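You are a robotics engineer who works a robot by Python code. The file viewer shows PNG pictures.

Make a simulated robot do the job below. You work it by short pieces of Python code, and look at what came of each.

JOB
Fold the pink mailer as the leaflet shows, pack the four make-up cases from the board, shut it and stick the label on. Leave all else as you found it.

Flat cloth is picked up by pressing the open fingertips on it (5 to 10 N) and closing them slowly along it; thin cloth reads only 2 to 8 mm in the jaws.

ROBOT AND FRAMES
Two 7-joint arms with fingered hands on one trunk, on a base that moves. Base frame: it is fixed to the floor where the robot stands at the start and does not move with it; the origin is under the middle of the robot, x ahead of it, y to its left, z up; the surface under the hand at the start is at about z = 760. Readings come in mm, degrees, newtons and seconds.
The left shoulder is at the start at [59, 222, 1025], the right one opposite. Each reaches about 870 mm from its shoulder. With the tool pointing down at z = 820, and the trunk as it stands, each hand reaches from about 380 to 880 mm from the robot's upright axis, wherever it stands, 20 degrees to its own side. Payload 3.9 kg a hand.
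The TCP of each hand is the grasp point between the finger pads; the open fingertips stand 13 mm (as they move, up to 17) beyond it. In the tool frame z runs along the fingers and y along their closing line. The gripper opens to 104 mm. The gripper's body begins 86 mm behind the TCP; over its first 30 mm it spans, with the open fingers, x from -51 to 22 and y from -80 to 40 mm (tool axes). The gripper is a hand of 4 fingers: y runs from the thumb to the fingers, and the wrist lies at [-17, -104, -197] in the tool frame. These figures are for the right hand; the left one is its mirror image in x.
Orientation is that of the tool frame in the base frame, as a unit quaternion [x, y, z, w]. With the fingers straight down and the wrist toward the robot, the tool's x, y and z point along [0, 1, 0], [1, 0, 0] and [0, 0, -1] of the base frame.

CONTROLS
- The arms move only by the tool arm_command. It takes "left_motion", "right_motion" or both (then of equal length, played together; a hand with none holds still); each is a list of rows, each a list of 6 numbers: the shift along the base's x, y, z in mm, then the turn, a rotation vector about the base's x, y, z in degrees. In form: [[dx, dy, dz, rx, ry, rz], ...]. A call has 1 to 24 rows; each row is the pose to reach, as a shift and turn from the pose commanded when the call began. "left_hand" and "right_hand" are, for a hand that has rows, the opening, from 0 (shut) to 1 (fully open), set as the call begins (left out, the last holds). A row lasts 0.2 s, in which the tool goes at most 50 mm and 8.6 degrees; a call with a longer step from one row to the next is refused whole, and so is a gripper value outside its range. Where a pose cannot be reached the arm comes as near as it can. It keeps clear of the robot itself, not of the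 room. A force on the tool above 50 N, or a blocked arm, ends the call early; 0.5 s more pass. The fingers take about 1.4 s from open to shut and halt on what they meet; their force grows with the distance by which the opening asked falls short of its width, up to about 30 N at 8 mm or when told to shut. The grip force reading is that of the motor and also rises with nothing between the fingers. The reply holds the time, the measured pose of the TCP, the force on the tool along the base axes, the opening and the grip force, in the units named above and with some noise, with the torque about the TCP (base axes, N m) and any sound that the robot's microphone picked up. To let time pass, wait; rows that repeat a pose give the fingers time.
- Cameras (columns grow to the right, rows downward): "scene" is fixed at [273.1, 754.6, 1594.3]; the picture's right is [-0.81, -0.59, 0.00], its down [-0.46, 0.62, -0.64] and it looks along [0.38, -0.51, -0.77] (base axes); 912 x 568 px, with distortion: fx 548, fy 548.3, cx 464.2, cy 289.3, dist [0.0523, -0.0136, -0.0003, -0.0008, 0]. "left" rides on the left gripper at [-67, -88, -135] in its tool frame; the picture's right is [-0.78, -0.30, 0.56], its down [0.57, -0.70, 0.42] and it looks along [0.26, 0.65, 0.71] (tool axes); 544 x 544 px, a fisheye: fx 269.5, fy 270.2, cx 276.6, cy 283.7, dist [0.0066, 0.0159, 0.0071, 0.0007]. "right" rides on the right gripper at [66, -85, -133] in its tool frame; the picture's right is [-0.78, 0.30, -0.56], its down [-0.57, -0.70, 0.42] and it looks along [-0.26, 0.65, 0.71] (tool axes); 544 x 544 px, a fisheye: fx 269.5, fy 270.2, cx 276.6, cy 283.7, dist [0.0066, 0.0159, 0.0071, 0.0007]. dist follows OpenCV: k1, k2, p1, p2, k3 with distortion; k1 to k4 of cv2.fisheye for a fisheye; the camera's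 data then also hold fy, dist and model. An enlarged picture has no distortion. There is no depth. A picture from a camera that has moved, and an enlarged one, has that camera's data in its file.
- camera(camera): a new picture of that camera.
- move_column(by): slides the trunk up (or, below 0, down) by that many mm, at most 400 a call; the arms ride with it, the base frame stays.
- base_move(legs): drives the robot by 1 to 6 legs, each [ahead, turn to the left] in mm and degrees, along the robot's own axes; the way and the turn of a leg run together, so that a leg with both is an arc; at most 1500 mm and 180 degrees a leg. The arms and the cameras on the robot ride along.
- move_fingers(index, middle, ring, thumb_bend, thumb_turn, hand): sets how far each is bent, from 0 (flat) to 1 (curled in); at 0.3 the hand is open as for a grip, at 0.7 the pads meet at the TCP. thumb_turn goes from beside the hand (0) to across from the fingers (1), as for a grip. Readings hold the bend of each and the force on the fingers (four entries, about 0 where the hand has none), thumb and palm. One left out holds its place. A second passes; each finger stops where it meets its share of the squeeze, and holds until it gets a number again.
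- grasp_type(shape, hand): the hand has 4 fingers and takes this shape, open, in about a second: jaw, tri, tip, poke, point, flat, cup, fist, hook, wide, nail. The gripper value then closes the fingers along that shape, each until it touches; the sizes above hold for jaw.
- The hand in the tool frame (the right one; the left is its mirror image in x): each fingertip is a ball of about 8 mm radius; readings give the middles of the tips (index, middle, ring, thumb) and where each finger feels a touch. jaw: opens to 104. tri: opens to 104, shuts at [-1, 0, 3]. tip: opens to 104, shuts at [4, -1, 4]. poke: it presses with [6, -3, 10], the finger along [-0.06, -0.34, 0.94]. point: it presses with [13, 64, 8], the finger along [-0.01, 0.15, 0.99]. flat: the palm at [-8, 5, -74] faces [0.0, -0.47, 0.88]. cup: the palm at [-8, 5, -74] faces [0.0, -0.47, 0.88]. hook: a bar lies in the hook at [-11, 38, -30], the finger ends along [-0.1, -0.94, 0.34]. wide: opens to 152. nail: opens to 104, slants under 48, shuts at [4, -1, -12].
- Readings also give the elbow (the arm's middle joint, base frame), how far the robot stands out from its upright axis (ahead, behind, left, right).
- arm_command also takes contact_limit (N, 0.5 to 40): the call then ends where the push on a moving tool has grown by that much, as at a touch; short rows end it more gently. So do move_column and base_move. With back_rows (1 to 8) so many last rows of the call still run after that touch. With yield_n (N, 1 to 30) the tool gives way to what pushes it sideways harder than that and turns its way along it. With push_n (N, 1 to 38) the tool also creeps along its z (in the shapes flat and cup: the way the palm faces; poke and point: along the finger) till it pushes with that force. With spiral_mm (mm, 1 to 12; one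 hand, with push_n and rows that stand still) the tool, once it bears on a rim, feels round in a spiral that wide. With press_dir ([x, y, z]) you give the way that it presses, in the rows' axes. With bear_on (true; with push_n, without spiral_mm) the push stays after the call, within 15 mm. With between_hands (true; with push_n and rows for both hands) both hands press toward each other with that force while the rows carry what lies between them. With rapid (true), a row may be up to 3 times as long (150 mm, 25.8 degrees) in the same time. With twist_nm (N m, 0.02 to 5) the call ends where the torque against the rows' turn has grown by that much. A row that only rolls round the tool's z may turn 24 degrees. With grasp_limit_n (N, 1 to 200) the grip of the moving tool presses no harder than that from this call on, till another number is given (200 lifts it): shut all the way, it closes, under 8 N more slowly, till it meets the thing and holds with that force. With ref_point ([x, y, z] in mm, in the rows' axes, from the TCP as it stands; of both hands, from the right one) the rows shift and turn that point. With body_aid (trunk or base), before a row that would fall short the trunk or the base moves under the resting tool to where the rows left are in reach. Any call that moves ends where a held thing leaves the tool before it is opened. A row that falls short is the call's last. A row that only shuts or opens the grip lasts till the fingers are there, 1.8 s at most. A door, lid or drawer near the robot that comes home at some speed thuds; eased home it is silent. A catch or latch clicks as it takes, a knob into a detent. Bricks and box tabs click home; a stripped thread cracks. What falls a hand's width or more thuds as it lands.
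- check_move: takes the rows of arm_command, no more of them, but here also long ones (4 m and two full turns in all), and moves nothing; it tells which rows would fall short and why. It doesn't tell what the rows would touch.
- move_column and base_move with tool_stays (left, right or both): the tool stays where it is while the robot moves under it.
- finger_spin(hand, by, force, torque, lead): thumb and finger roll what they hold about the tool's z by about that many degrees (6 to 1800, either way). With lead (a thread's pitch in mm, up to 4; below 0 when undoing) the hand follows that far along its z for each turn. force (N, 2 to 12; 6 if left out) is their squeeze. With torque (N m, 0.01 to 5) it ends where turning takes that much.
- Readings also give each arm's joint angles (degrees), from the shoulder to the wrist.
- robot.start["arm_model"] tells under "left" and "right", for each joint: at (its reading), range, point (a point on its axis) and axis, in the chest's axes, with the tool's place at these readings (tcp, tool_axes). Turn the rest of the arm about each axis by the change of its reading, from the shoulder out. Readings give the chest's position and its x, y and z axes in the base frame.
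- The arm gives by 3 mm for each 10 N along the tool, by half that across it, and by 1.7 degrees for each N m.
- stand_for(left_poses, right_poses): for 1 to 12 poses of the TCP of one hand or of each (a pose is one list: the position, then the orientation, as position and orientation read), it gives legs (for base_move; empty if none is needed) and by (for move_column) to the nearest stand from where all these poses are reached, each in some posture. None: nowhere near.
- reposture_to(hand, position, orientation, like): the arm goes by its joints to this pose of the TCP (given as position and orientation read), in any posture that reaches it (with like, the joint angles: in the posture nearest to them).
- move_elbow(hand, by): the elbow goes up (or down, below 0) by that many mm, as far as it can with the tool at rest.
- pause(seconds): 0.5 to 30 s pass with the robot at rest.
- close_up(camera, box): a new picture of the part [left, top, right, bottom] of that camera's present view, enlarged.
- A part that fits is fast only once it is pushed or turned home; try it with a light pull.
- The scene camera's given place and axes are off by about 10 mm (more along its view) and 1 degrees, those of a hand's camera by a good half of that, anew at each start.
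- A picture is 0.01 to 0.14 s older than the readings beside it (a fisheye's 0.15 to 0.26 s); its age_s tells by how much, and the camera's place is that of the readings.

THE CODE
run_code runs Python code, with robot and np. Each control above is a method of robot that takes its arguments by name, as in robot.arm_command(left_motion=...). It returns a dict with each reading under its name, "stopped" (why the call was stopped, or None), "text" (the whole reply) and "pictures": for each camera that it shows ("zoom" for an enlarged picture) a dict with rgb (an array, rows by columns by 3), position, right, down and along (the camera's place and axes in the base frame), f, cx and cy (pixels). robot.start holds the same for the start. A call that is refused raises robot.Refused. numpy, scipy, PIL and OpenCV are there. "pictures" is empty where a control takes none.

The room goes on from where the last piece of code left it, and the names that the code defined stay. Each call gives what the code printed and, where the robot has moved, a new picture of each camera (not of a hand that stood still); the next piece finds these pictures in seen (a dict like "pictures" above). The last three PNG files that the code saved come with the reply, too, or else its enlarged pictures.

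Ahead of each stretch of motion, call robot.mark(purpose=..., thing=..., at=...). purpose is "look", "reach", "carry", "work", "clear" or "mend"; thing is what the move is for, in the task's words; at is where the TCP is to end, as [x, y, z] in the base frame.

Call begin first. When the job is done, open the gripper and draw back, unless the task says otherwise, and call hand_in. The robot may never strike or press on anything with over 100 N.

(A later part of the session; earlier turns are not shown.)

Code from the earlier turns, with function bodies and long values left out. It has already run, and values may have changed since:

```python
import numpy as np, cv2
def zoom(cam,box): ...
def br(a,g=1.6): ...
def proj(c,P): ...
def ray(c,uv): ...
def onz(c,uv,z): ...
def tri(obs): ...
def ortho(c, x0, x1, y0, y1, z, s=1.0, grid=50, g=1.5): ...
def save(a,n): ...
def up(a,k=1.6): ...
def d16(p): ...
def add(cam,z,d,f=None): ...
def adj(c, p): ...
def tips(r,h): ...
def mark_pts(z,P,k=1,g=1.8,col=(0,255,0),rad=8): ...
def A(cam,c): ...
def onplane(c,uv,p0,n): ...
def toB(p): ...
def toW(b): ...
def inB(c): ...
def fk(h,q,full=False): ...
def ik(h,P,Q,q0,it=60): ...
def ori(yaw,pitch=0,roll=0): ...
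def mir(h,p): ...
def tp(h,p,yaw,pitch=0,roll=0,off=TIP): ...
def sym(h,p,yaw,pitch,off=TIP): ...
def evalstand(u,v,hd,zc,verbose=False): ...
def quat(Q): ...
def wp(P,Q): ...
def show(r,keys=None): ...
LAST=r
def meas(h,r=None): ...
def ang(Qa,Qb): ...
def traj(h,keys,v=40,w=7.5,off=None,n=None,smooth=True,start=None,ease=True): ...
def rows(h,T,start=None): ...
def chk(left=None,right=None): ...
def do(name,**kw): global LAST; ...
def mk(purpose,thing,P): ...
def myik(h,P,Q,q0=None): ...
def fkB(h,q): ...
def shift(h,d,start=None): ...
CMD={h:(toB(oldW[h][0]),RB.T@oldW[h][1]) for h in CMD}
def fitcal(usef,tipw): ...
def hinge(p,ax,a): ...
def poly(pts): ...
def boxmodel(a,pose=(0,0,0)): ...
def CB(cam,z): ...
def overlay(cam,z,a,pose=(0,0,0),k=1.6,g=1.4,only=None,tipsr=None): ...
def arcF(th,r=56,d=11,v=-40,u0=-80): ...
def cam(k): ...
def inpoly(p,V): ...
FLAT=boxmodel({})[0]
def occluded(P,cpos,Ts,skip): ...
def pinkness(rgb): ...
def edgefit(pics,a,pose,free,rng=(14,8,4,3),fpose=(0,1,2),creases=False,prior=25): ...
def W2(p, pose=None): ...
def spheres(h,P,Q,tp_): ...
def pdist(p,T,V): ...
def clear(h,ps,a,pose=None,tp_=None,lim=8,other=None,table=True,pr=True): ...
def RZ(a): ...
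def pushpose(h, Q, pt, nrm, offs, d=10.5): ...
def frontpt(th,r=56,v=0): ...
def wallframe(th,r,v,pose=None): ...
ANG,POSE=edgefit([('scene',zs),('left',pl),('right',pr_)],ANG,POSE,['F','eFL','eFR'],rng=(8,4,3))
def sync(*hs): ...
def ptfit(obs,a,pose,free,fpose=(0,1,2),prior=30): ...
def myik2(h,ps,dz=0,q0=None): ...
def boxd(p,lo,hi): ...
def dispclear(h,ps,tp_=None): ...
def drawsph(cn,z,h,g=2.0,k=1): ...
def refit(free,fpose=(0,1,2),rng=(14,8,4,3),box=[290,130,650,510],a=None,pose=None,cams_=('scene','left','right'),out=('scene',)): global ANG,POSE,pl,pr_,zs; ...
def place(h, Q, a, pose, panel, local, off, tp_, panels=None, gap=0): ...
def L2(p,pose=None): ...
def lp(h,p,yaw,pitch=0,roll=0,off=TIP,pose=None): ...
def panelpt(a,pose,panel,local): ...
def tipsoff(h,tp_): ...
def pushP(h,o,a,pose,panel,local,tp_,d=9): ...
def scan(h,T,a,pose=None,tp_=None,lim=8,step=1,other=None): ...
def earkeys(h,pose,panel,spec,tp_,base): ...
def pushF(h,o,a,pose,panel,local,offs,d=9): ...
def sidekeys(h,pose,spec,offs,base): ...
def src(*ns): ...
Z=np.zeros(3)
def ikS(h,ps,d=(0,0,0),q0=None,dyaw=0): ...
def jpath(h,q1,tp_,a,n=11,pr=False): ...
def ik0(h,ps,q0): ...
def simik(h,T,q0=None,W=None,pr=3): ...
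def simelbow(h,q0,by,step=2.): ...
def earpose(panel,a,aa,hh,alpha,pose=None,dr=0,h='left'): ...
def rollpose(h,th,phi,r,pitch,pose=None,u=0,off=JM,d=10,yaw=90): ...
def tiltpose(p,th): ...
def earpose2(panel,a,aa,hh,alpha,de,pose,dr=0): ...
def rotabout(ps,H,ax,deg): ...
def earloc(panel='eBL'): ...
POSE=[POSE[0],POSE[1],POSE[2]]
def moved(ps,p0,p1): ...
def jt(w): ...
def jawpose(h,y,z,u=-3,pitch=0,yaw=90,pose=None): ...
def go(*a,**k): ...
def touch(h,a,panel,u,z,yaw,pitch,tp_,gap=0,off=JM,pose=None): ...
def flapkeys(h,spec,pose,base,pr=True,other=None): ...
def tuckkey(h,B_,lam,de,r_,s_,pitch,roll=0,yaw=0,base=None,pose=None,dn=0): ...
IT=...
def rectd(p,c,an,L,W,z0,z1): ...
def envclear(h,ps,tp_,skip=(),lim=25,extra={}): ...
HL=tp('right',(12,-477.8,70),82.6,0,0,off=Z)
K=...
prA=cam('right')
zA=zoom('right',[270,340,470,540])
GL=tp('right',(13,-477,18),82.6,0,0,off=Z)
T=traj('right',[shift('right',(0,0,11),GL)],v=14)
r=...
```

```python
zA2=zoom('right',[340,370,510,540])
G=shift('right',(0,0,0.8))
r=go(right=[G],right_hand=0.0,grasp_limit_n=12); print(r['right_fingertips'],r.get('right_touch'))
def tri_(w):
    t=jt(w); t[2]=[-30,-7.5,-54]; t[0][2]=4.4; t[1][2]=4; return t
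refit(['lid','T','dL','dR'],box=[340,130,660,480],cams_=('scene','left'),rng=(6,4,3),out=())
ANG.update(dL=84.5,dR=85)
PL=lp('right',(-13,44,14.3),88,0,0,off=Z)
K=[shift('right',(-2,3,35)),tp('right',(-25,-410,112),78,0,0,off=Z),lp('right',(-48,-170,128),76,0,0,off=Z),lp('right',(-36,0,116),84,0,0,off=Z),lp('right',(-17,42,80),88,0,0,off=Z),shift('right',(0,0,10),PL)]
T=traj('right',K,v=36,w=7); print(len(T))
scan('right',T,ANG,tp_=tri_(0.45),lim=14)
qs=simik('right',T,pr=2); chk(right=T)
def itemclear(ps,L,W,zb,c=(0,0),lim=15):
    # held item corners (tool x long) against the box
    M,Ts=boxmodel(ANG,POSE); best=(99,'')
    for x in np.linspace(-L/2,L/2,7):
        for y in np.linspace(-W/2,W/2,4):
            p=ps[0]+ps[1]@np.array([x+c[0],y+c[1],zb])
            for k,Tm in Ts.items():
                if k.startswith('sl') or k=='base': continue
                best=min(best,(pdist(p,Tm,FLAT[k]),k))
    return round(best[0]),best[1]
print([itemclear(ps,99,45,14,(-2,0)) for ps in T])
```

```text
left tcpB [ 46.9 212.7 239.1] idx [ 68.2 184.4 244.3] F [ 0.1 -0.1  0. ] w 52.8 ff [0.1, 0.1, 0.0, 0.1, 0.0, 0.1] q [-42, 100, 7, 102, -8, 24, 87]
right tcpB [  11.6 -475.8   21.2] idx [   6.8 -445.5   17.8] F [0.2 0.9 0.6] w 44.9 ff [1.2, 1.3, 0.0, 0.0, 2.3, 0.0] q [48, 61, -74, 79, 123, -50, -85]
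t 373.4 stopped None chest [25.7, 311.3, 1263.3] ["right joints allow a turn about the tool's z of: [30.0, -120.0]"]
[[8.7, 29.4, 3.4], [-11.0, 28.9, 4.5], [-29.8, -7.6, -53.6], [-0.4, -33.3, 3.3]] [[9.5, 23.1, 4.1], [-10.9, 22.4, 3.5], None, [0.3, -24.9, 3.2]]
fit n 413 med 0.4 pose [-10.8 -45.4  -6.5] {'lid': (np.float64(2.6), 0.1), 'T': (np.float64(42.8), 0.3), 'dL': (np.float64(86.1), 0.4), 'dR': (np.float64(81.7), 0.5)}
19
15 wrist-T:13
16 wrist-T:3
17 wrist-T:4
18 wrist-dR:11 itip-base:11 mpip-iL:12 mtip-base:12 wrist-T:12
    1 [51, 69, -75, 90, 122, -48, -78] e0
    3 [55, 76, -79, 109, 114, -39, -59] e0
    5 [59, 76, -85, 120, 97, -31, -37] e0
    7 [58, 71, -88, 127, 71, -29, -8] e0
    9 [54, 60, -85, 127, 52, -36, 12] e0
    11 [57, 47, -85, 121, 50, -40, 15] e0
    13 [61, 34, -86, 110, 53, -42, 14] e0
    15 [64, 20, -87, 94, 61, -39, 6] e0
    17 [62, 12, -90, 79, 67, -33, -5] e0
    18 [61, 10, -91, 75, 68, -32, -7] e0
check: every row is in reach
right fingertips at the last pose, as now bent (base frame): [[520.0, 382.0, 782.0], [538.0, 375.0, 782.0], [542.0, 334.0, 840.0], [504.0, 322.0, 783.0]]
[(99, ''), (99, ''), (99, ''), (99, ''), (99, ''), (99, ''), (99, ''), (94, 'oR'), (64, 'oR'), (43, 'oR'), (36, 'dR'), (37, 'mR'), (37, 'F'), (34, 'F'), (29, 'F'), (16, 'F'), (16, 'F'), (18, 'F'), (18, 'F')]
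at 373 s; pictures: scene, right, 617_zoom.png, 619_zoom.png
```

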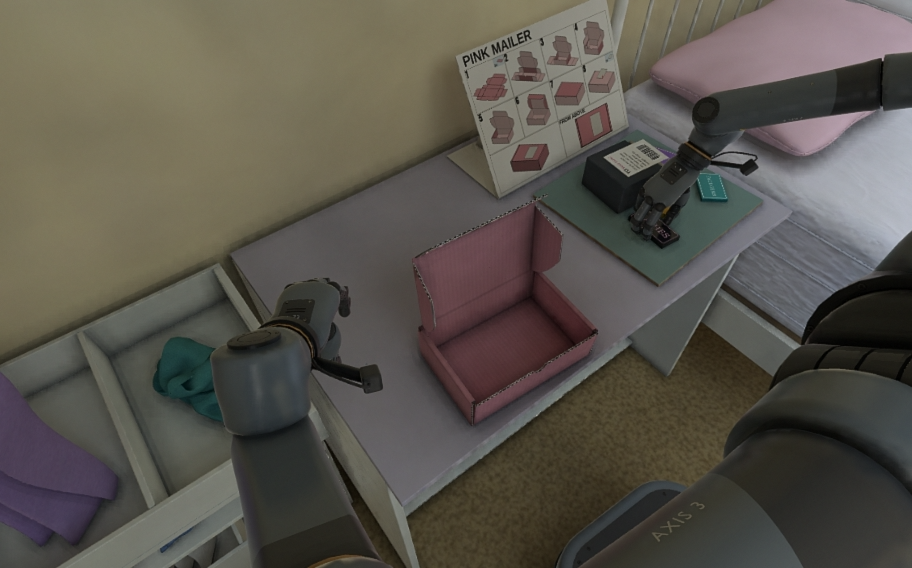

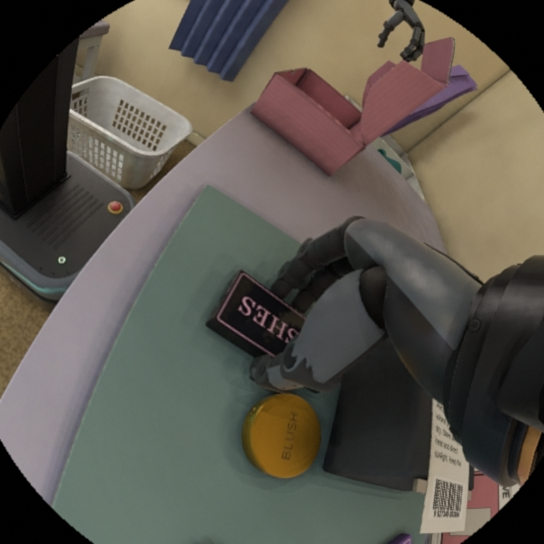

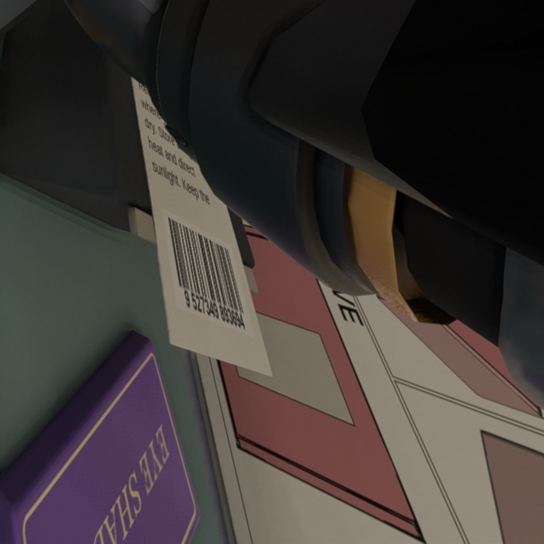

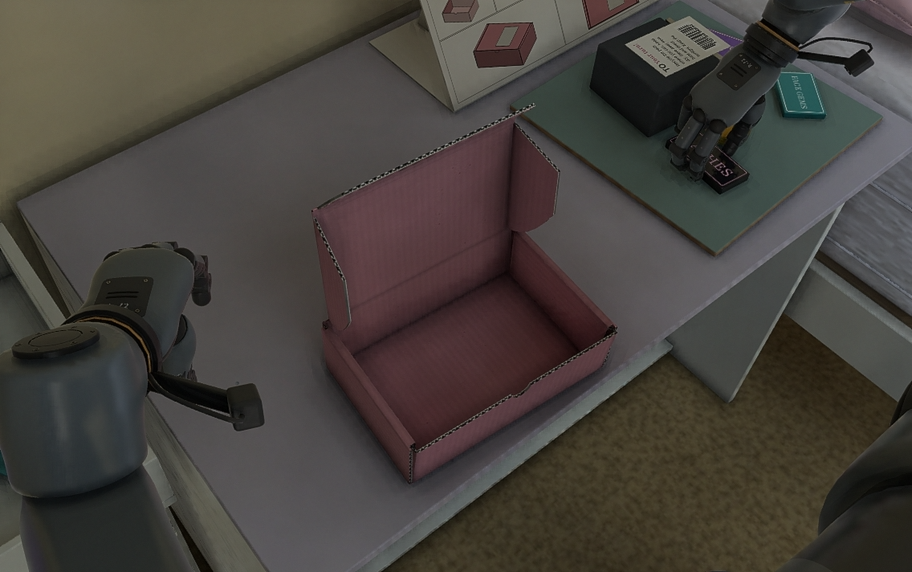

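```python
POSE=[-10.3,-47.8,-6.7]; ANG.update(T=44,lid=2)
PL=lp('right',(-14,44,15),85,0,0,off=Z)
K=[shift('right',(-2,3,35)),tp('right',(-25,-410,112),77,0,0,off=Z),lp('right',(-48,-170,128),74,0,0,off=Z),lp('right',(-38,0,116),77,0,0,off=Z),lp('right',(-19,42,80),79,0,0,off=Z),shift('right',(0,0,9),PL)]
T=traj('right',K,v=34,w=7); print(len(T))
scan('right',T,ANG,tp_=tri_(0.45),lim=12); print([itemclear(ps,99,45,14,(-3,0))[0] for ps in T[-6:]])
r=go(right=[CMD['right']]*2)
if r['right_finger forces'][4]>6:
    mk('carry','LASHES case',PL[0])
    r=go(right=T); print(r['right_fingertips'],r.get('right_touch'))
```

```text
20
19 itip-base:11 mtip-base:12
[33, 28, 12, 13, 17, 17]
left tcpB [ 46.9 212.7 239.1] idx [ 68.2 184.4 244.3] F [ 0.5 -0.1  0.1] w 52.8 ff [0.0, 0.1, 0.1, 0.0, 0.0, 0.1] q [-42, 100, 7, 102, -8, 24, 87]
right tcpB [  11.6 -475.8   21.2] idx [   6.8 -445.5   17.8] F [-0.4  0.4 -0.1] w 41.9 ff [5.6, 5.4, 0.0, 0.0, 11.0, 0.1] q [48, 61, -74, 79, 123, -49, -85]
t 374.2 stopped None chest [25.6, 311.3, 1263.3] ["right joints allow a turn about the tool's z of: [30.0, -120.0]"]
left tcpB [ 46.9 213.  239. ] idx [ 68.3 184.7 244.2] F [-0.8  0.3 -0.5] w 52.8 ff [0.0, 0.0, 0.0, 0.0, 0.0, 0.1] q [-43, 100, 7, 102, -8, 24, 87]
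right tcpB [-19.   -2.   22.9] idx [-21.4  28.6  19.5] F [-0.6 -0.8 -0.7] w 41.7 ff [6.0, 5.4, 0.0, 0.0, 11.3, 0.0] q [60, 11, -91, 77, 62, -32, 0]
t 378.7 stopped None chest [26.3, 310.8, 1262.6] ["right joints allow a turn about the tool's z of: [80.0, -40.0]"]
[[8.7, 29.4, 3.4], [-11.1, 27.5, 4.1], [-30.0, -5.2, -64.5], [0.0, -31.1, 2.9]] [[9.4, 23.7, 4.0], [-11.0, 22.8, 4.3], None, [0.4, -25.0, 3.7]]
at 379 s; pictures: scene, right
```

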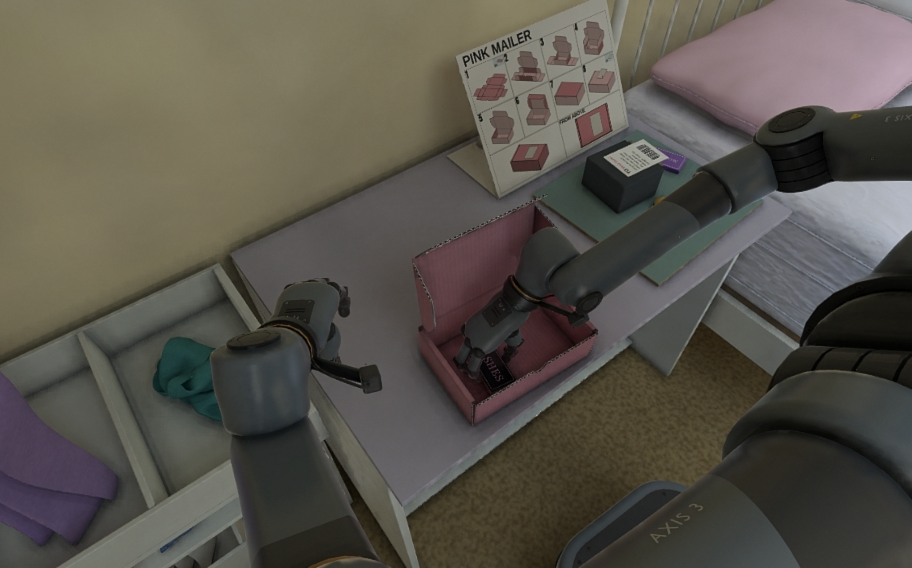

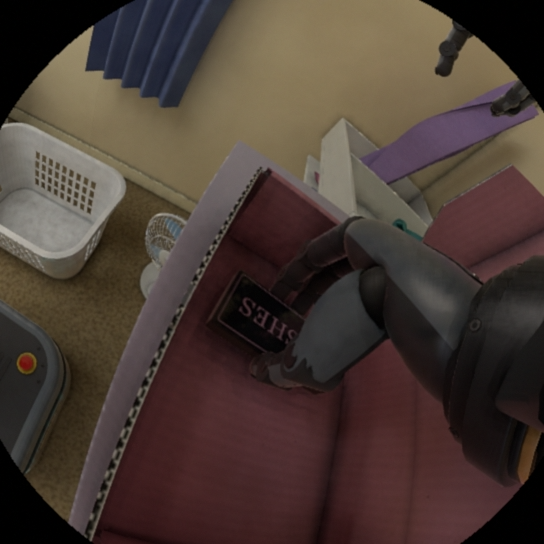

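```python
r=go(right=traj('right',[shift('right',(0,0,-2.5),PL)],v=3,ease=False),contact_limit=2.5)
GB=tp('right',(35,-550.5,20.2),76,0,0,off=Z); HB=shift('right',(-2,2,32),GB)
IT.pop('lash',None)
print(envclear('right',GB,tri_(0.7),skip=('blush',)))
st=CMD['right']
K=[shift('right',(-1,0,25)),lp('right',(-20,42,80),79,0,0,off=Z),lp('right',(-38,0,114),77,0,0,off=Z),lp('right',(-48,-170,126),74,0,0,off=Z),tp('right',(-15,-450,105),74,0,0,off=Z),HB]
T=[st]*2+traj('right',K,v=40,w=7); print(len(T))
scan('right',T,ANG,tp_=tri_(0.57),lim=7); print([envclear('right',ps,tri_(0.57),lim=15) for ps in T[-5:]]); simik('right',T,pr=4)
if meas('right')[0][2]<17.5:
    mk('reach','BLUSH case',HB[0])
    r=go(right=T,right_hand=0.57)
    prA=cam('right'); save(ortho(CB('right',prA),-80,260,-780,-400,20.5,s=2.2),'a.png')
```

```text
left tcpB [ 46.8 212.9 239. ] idx [ 68.2 184.6 244.2] F [-0.4 -0.7 -0.2] w 52.8 ff [0.0, 0.1, 0.0, 0.0, 0.1, 0.0] q [-42, 100, 6, 102, -8, 24, 86]
right tcpB [-17.6  -1.2  14.1] idx [-21.2  28.1  10. ] F [0.8 0.6 0.1] w 42.2 ff [5.8, 5.7, 0.0, 0.0, 11.4, 0.1] q [60, 10, -92, 75, 63, -30, 0]
t 380.3 stopped stopped in row 4 (right hand): the force on the tool changed by as much as was asked; the commanded pose now lies on the row's line, as far along as the tool got chest [26.8, 310.7, 1264.4] ["right joints allow a turn about the tool's z of: [80.0, -40.0]", "stopped in row 4 (right hand): the force on the tool changed by as much as was asked; the commanded pose now lies on the row's line, as far along as the tool got"]
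rpp-disp:-0 rpp-label:18
20
0 itip-base:1 mtip-base:2 th10-base:3 itip-table:3 mtip-table:4
1 itip-base:1 mtip-base:2 th10-base:3 itip-table:3 mtip-table:4
['', '', '', '', 'rpip-disp:7']
    3 [61, 16, -88, 88, 52, -38, 15] e0
    7 [55, 44, -86, 119, 44, -42, 23] e0
    11 [58, 72, -90, 128, 65, -28, -1] e0
    15 [57, 78, -82, 108, 117, -37, -60] e0
    19 [50, 64, -73, 70, 129, -55, -89] e0
left tcpB [ 46.6 212.8 239.1] idx [ 68.  184.6 244.3] F [0.3 0.2 0.8] w 52.8 ff [0.0, 0.0, 0.1, 0.0, 0.0, 0.0] q [-43, 100, 8, 102, -8, 24, 87]
right tcpB [  31.8 -549.6   52.1] idx [  31.1 -511.5   47.5] F [-0.3 -0.9  0. ] w 58.5 ff [0.0, 0.0, 0.0, 0.0, 0.0, 0.0] q [51, 65, -73, 70, 129, -55, -89]
t 385.7 stopped None chest [26.2, 310.1, 1260.8] ["right joints allow a turn about the tool's z of: [40.0, -110.0]"]
at 386 s; pictures: scene, right, a.png
```

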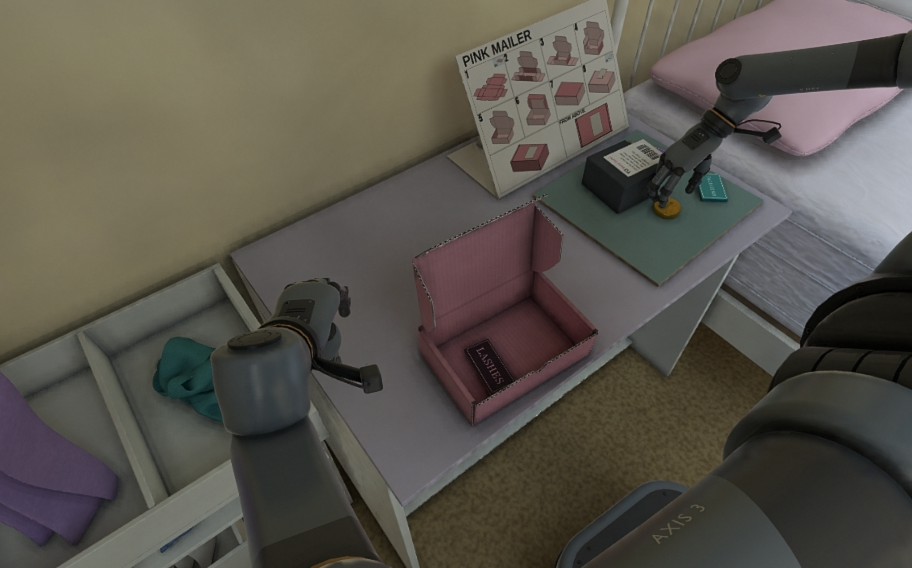

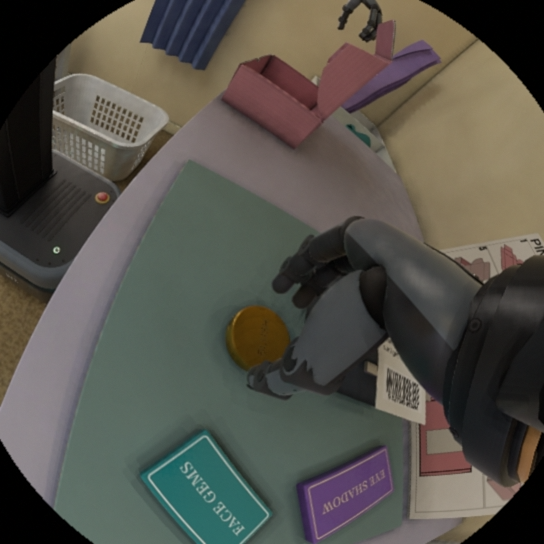

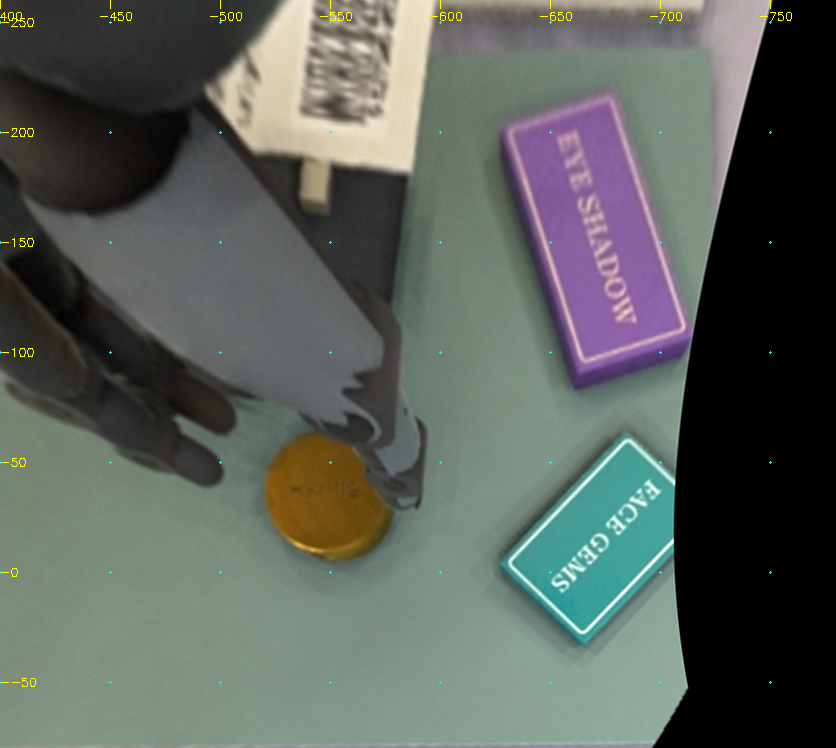

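```python
prB=prA
tpn=LAST['right_fingertips']; print(tpn)
for yw,ro in((76,0),(86,0),(86,-3),(92,-3),(92,0)):
    ps=tp('right',(34,-549.7,20.2),yw,0,ro,off=Z); print(yw,ro,envclear('right',ps,tri_(0.7),skip=('blush',)),myik2('right',ps))
print([(n,p.round()) for n,p,r_ in spheres('right',np.zeros(3),np.eye(3),tri_(0.7)) if n[0]=='r'])
save(br(zoom('scene',[615,130,745,260])['rgb']),'a.png')
```

```text
[[9.8, 36.8, 4.4], [-10.9, 37.9, 4.6], [-30.0, -7.1, -53.1], [0.0, -38.3, 2.7]]
76 0 rpp-disp:1 rpp-label:19 [30, 49, -35, 65, 98, -69, -84] e0 m46
86 0 rpp-disp:6 rpp-label:24 [35, 47, -37, 58, 99, -76, -94] e0 m39
86 -3 rpip-disp:8 [32, 49, -36, 63, 98, -73, -95] e0 m42
92 -3 rdip-disp:9 [35, 47, -37, 59, 99, -77, -101] e0 m38
92 0 rdip-disp:8 [38, 46, -39, 54, 99, -79, -100] e0 m36
[('rmcp', array([-33.,  27., -86.])), ('rpp', array([-32.,  28., -64.])), ('rpip', array([-32.,  29., -41.])), ('rmp', array([-31.,  16., -37.])), ('rdip', array([-31.,   4., -34.])), ('rdp', array([-30.,  -2., -44.])), ('rtip', array([-30.,  -8., -54.])), ('ring', array([ -17.,  -56., -133.]))]
at 386 s; pictures: a.png
```

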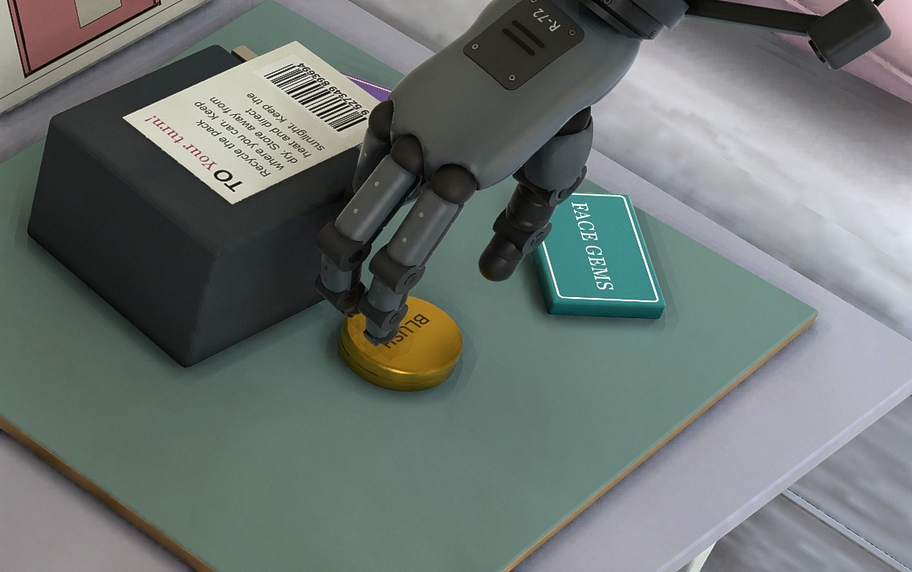

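```python
GB=tp('right',(33.7,-549.3,20.2),88,0,-1.2,off=Z)
T=traj('right',[tp('right',(32.5,-549.4,38),85,0,-1,off=Z),GB],v=7,w=4); print([envclear('right',ps,tri_(0.7),skip=('blush',)) for ps in T]); simik('right',T)
mk('reach','BLUSH case',GB[0])
r=go(right=T,right_hand=0.7,contact_limit=3)
print(toB(tips(r,'right')).round(1))
if meas('right')[0][2]<22.5:
    r=go(right=[CMD['right']]*4,right_hand=0.0,grasp_limit_n=10); print(r['right_fingertips'],r.get('right_touch'))
```

```text
['rpip-disp:6 rpip-label:22', 'rpip-disp:6 rpip-label:24', 'rpip-disp:8', 'rpip-disp:8', 'rdip-disp:8', 'rdip-disp:8']
    2 [51, 59, -72, 63, 128, -62, -98] e0
    5 [50, 55, -72, 57, 128, -64, -103] e0
left tcpB [ 46.8 212.9 238.9] idx [ 68.2 184.6 244.1] F [ 0.6 -0.8  0.1] w 52.8 ff [0.0, 0.0, 0.0, 0.0, 0.0, 0.1] q [-42, 100, 7, 102, -8, 24, 86]
right tcpB [  31.9 -550.6   17.9] idx [  22.7 -506.7   13.2] F [-1.1 -0.2  0.1] w 70.9 ff [0.0, 0.1, 0.0, 0.1, 0.0, 0.1] q [50, 55, -72, 56, 127, -64, -103]
t 387.5 stopped None chest [26.8, 311.3, 1263.1] ["right joints allow a turn about the tool's z of: [50.0, -30.0]"]
[[  22.7 -506.7   13.2]
 [  43.9 -507.1   14.3]
 [  60.4 -558.3   71.7]
 [  30.9 -596.    15.2]]
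left tcpB [ 46.7 212.9 239. ] idx [ 68.1 184.5 244.2] F [ 0.5  0.9 -0.5] w 52.8 ff [0.0, 0.1, 0.1, 0.0, 0.0, 0.0] q [-42, 100, 7, 102, -8, 24, 86]
right tcpB [  31.8 -550.7   18.2] idx [  22.8 -519.4   14.3] F [-0.3  0.3  0.3] w 47.0 ff [5.0, 5.0, 0.0, 0.0, 9.9, 0.1] q [50, 55, -72, 56, 127, -64, -103]
t 389.7 stopped None chest [26.7, 311.3, 1263.1] ["right joints allow a turn about the tool's z of: [50.0, -30.0]"]
[[10.0, 31.1, 3.5], [-10.9, 32.6, 3.4], [-29.8, -6.5, -61.4], [0.1, -32.3, 3.7]] [[7.3, 26.2, 5.7], [-9.9, 26.3, 4.0], None, [-0.4, -26.7, 3.0]]
at 390 s; pictures: scene, right
```

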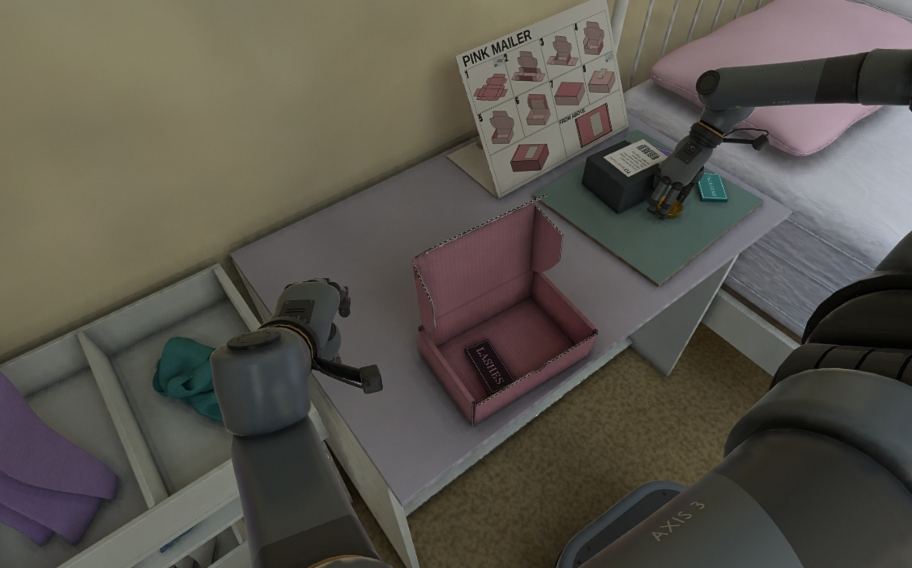

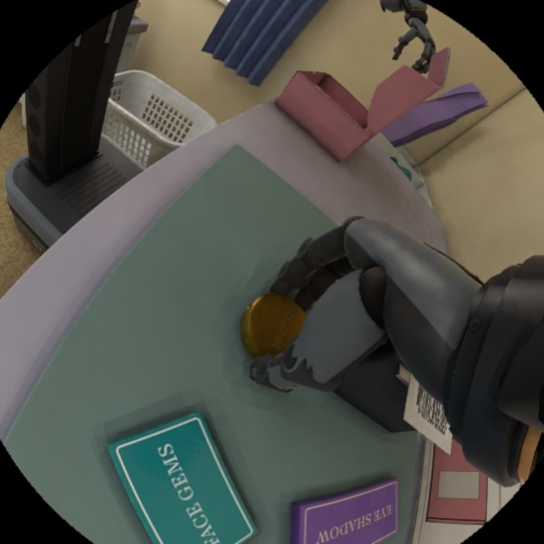

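```python
IT.pop('blush',None)
PB=lp('right',(-13,45,29),70,0,0,off=Z)
K=[shift('right',(-5,1,32)),tp('right',(-18,-460,108),78,0,0,off=Z),lp('right',(-48,-170,128),70,0,0,off=Z),lp('right',(-36,0,118),70,0,0,off=Z),lp('right',(-17,43,84),70,0,0,off=Z),shift('right',(0,0,8),PB)]
T=traj('right',K,v=36,w=7); print(len(T))
scan('right',T,ANG,tp_=tri_(0.47),lim=12); print([envclear('right',ps,tri_(0.47),lim=15) for ps in T[:5]]); simik('right',T,pr=5)
mk('carry','BLUSH case',PB[0])
r=go(right=T); print(r['right_fingertips'],r.get('right_touch'))
if not r['stopped'] and r['right_finger forces'][4]>6:
    r=go(right=traj('right',[shift('right',(0,0,-5),PB)],v=3,ease=False),contact_limit=2.5)
zs=zoom('scene',[400,250,620,430]); save(br(zs['rgb']),'a.png')
```

```text
20
['rdip-disp:11', '', '', '', '']
    4 [56, 79, -80, 106, 119, -41, -65] e0
    9 [55, 70, -88, 129, 56, -30, 8] e0
    14 [55, 36, -84, 115, 38, -47, 31] e0
    19 [55, 12, -88, 82, 39, -38, 27] e0
left tcpB [ 46.8 213.2 238.8] idx [ 68.1 184.9 244. ] F [-0.2 -0.1  0.2] w 52.8 ff [0.0, 0.1, 0.0, 0.0, 0.1, 0.1] q [-43, 100, 7, 102, -8, 24, 86]
right tcpB [-19.4  -3.4  36.7] idx [-15.1  28.   32.7] F [-0.9 -0.1 -0.1] w 45.7 ff [4.2, 4.9, 0.1, 0.1, 8.9, 0.1] q [55, 12, -89, 82, 40, -38, 27]
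t 394.2 stopped None chest [26.8, 311.7, 1262.7] ["right joints allow a turn about the tool's z of: [70.0, -20.0]"]
[[10.2, 30.0, 3.7], [-10.4, 29.9, 3.4], [-30.3, -4.1, -64.5], [-1.4, -33.2, 2.3]] [[6.6, 25.6, 4.8], [-9.9, 25.4, 3.9], None, [-2.2, -27.5, 4.4]]
left tcpB [ 46.7 213.1 239. ] idx [ 68.  184.7 244.2] F [0.1 0.3 0.1] w 52.8 ff [0.0, 0.0, 0.0, 0.0, 0.1, 0.0] q [-43, 100, 7, 102, -8, 24, 86]
right tcpB [-18.7  -3.5  26.2] idx [-13.8  28.3  23.2] F [-0.7  0.3  0.8] w 46.5 ff [4.4, 5.3, 0.0, 0.0, 9.6, 0.0] q [54, 12, -89, 80, 39, -37, 27]
t 395.9 stopped stopped in row 5 (right hand): the force on the tool changed by as much as was asked; the commanded pose now lies on the row's line, as far along as the tool got chest [26.6, 311.5, 1262.7] ["right joints allow a turn about the tool's z of: [70.0, -20.0]", "stopped in row 5 (right hand): the force on the tool changed by as much as was asked; the commanded pose now lies on the row's line, as far along as the tool got"]
at 396 s; pictures: scene, right, a.png
```

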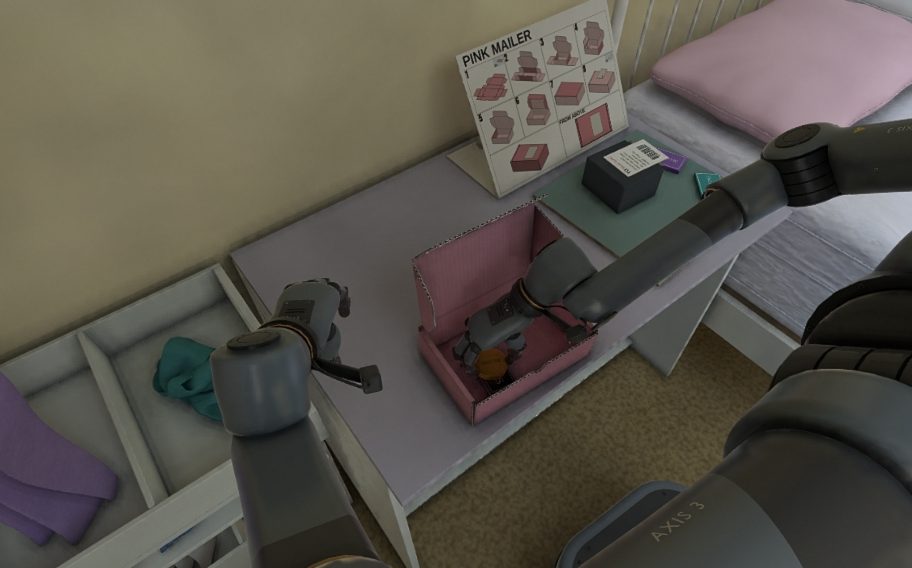

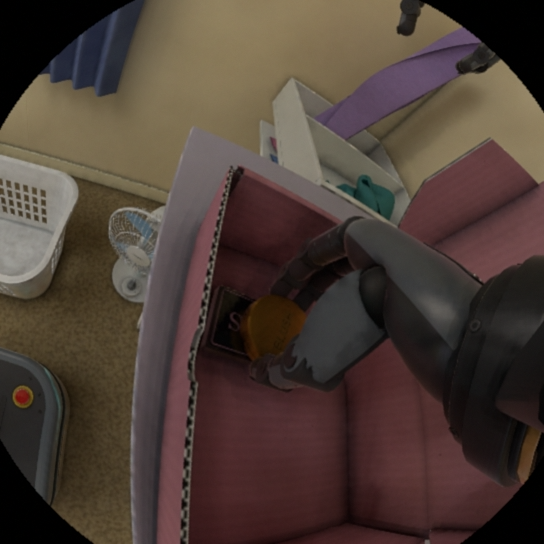

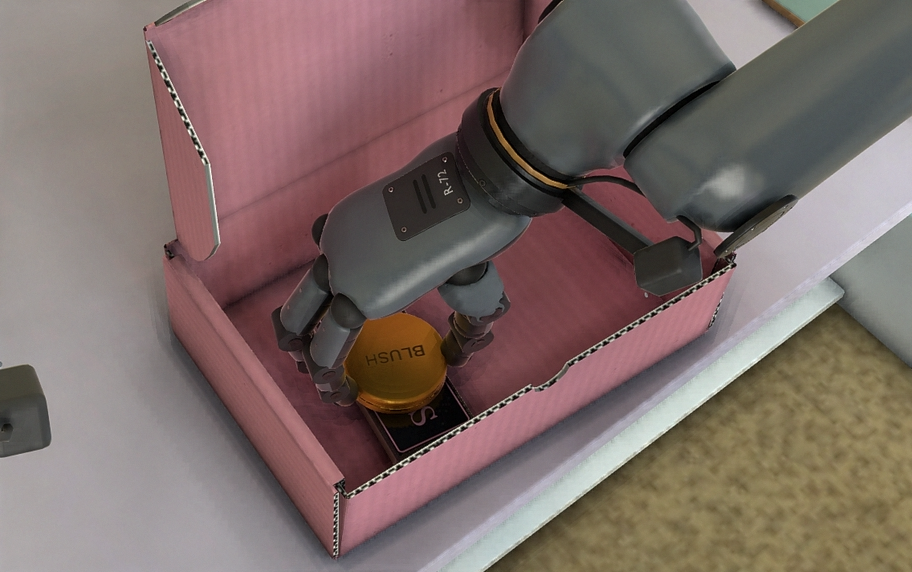

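```python
IT['purp']=((154,-670.5),17,116,52); IT['gems']=((13.5,-673),-44.3,82,51)
GP=tp('right',(142.5,-674,19),-73,0,0,off=Z); HP=tp('right',(136,-679,62),-73,0,0,off=Z)
st=CMD['right']
K=[shift('right',(-1,0,25)),lp('right',(-20,42,88),70,0,0,off=Z),lp('right',(-38,-5,118),62,0,0,off=Z),lp('right',(-52,-170,132),36,0,0,off=Z),tp('right',(-10,-450,135),-12,0,0,off=Z),tp('right',(80,-650,118),-56,0,0,off=Z),HP]
T=[st]*2+traj('right',K,v=42,w=7.8); print(len(T))
scan('right',T,ANG,tp_=tri_(0.63),lim=8); print([envclear('right',ps,tri_(0.63),lim=25) for ps in T[-8:]]); qs=simik('right',T,pr=3)
T2=traj('right',[GP],v=10,start=HP); print([envclear('right',ps,tri_(0.66),skip=('purp',),lim=25) for ps in T2]); simik('right',T2,q0=qs[-1]); chk(right=T+T2)
```

```text
24
['', '', '', '', '', '', 'th7-label:19', 'th7-label:17']
    2 [56, 14, -88, 84, 40, -39, 27] e0
    5 [51, 30, -83, 112, 27, -55, 45] e0
    8 [38, 50, -79, 130, 14, -62, 60] e0
    11 [29, 66, -70, 134, 11, -61, 72] e0
    14 [26, 75, -62, 128, 17, -59, 82] e0
    17 [26, 77, -57, 115, 25, -61, 91] e0
    20 [33, 68, -56, 94, 31, -67, 96] e0
    23 [45, 46, -61, 56, 32, -68, 100] e0
['th7-label:16', 'th6-label:14', 'th4-label:12', 'th4-label:11', 'th4-label:11', 'th4-label:12']
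    2 [45, 42, -62, 50, 32, -64, 100] e0
    5 [46, 37, -64, 42, 32, -60, 100] e0
check: every row is in reach
right fingertips at the last pose, as now bent (base frame): [[520.0, -369.0, 778.0], [499.0, -372.0, 778.0], [478.0, -337.0, 846.0], [507.0, -308.0, 779.0]]
at 396 s; pictures: scene
```

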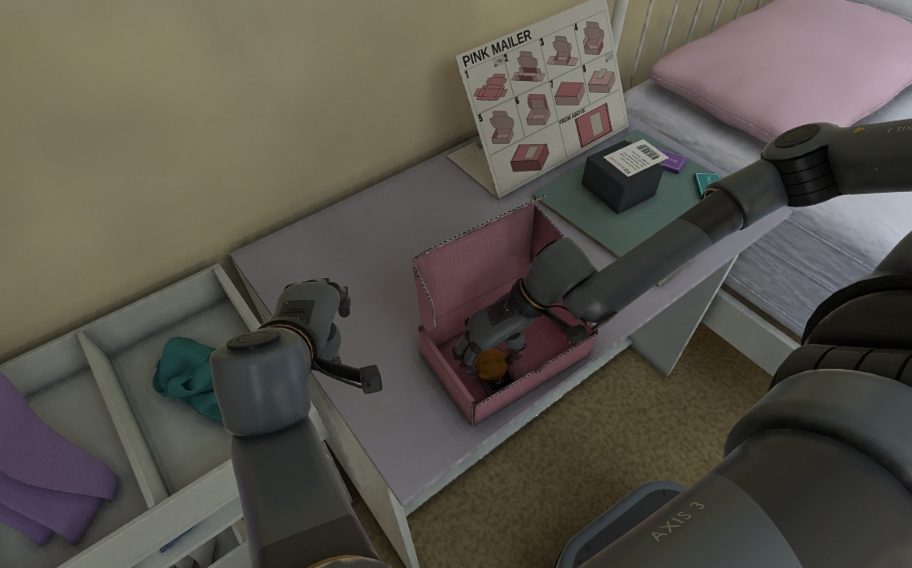

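```python
mk('reach','EYE SHADOW case',HP[0])
r=go(right=T,right_hand=0.63)
prP=cam('right'); save(ortho(CB('right',prP),-80,260,-780,-400,19,s=2.2),'a.png')
zs=zoom('scene',[400,130,760,430]); save(br(zs['rgb']),'b.png')
```

```text
left tcpB [ 46.6 213.2 238.8] idx [ 67.9 185.  244. ] F [-0.1  0.6  0.1] w 52.8 ff [0.0, 0.0, 0.1, 0.1, 0.0, 0.0] q [-42, 100, 6, 102, -7, 24, 86]
right tcpB [ 134.2 -679.    63.8] idx [ 155.1 -714.1   59.3] F [-0.9  0.6  1. ] w 65.9 ff [0.0, 0.0, 0.1, 0.0, 0.0, 0.1] q [44, 45, -59, 56, 31, -68, 100]
t 402.0 stopped None chest [26.6, 311.7, 1263.6] ["right joints allow a turn about the tool's z of: [20.0, -60.0]"]
at 402 s; pictures: scene, right, a.png, b.png
```

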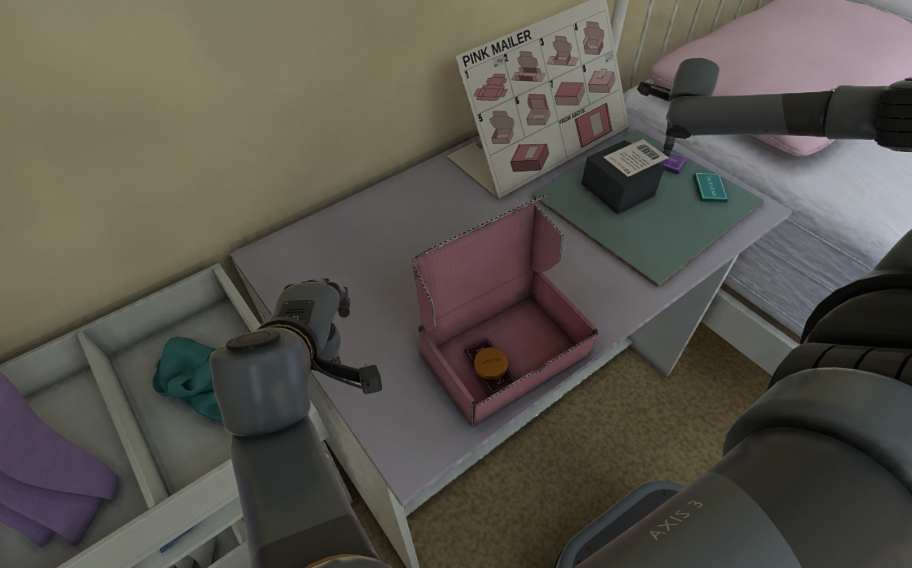

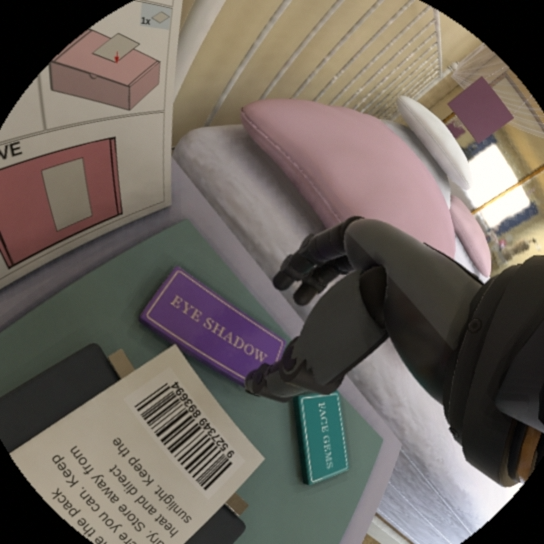

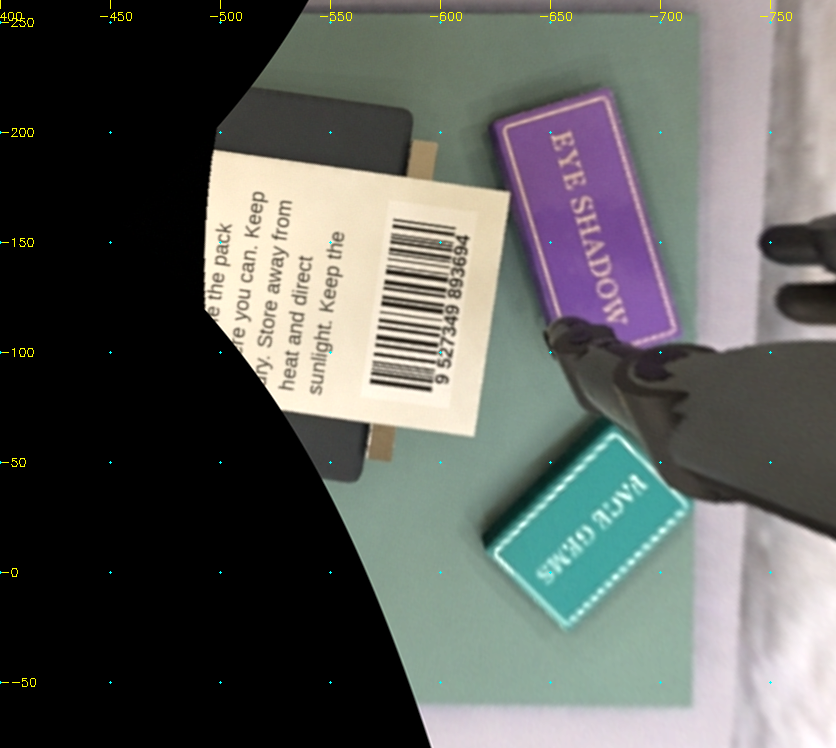

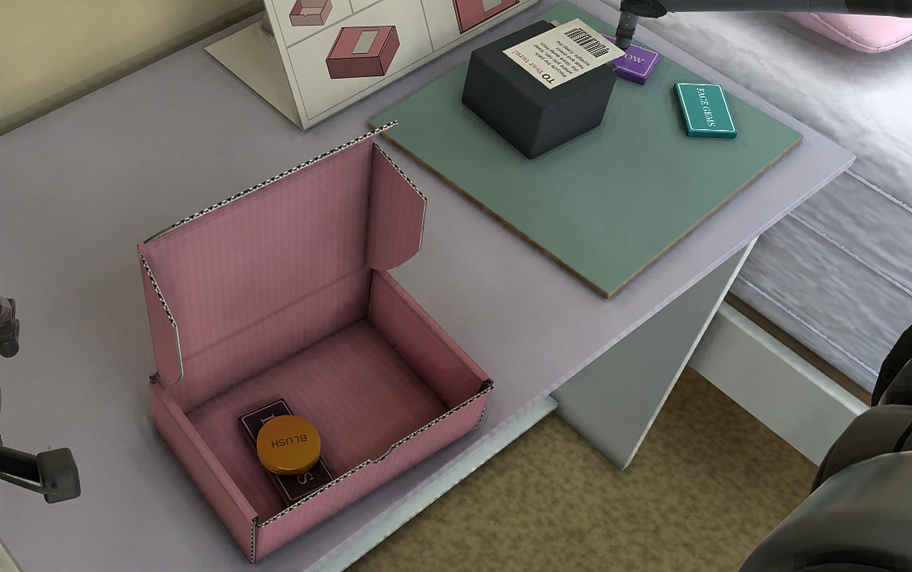

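```python
zP1=zoom('right',[0,110,160,280]); zP2=zoom('right',[20,0,180,130]); zP3=zoom('right',[60,320,290,544])
save(br(zP1['rgb']),'a.png'); save(br(zP2['rgb']),'b.png'); save(br(zP3['rgb']),'c.png')
GP=tp('right',(144,-672.8,18.8),-73.5,0,0,off=Z)
T=traj('right',[tp('right',(143,-673.2,38),-73.5,0,0,off=Z),GP],v=8); print([envclear('right',ps,tri_(0.66),skip=('purp',),lim=25) for ps in T])
mk('reach','EYE SHADOW case',GP[0])
r=go(right=T,right_hand=0.67,contact_limit=3)
print(toB(tips(r,'right')).round(1))
if meas('right')[0][2]<22:
    r=go(right=[CMD['right']]*4,right_hand=0.0,grasp_limit_n=14); print(r['right_fingertips'],r.get('right_touch'))
```

```text
['th7-label:15', 'th6-label:12', 'th6-label:10', 'th4-label:8', 'th4-label:8', 'th4-label:9', 'th4-label:11']
left tcpB [ 46.6 212.9 239. ] idx [ 68.  184.7 244.2] F [-0.7  0.4 -0.5] w 52.8 ff [0.0, 0.1, 0.1, 0.0, 0.1, 0.0] q [-42, 100, 6, 102, -7, 24, 86]
right tcpB [ 144.3 -671.9   19.9] idx [ 167.2 -709.8   15.6] F [0.1 0.3 0.3] w 69.4 ff [0.1, 0.0, 0.1, 0.0, 0.0, 0.0] q [46, 36, -62, 40, 31, -61, 100]
t 404.3 stopped None chest [26.6, 311.3, 1263.6] ["right joints allow a turn about the tool's z of: [10.0, -60.0]"]
[[ 167.2 -709.8   15.6]
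 [ 145.8 -714.5   16. ]
 [ 113.6 -673.4   73.5]
 [ 132.  -631.2   15.8]]
left tcpB [ 46.7 212.9 239. ] idx [ 68.1 184.6 244.2] F [-0.6  0.2  0.2] w 52.8 ff [0.1, 0.1, 0.0, 0.0, 0.0, 0.0] q [-42, 100, 6, 102, -7, 24, 86]
right tcpB [ 144.4 -671.8   19.8] idx [ 162.8 -700.    15.8] F [-0.4  0.1  0.6] w 48.9 ff [7.1, 7.2, 0.1, 0.1, 14.1, 0.1] q [46, 36, -62, 40, 31, -61, 100]
t 406.5 stopped None chest [26.7, 311.3, 1263.6] ["right joints allow a turn about the tool's z of: [10.0, -60.0]"]
[[9.8, 32.3, 4.0], [-11.3, 31.8, 4.4], [-29.7, -4.7, -63.6], [-0.2, -34.0, 3.2]] [[9.8, 26.0, 4.5], [-11.3, 27.2, 3.7], None, [0.0, -30.5, 2.8]]
at 407 s; pictures: scene, right, a.png, b.png, c.png
```

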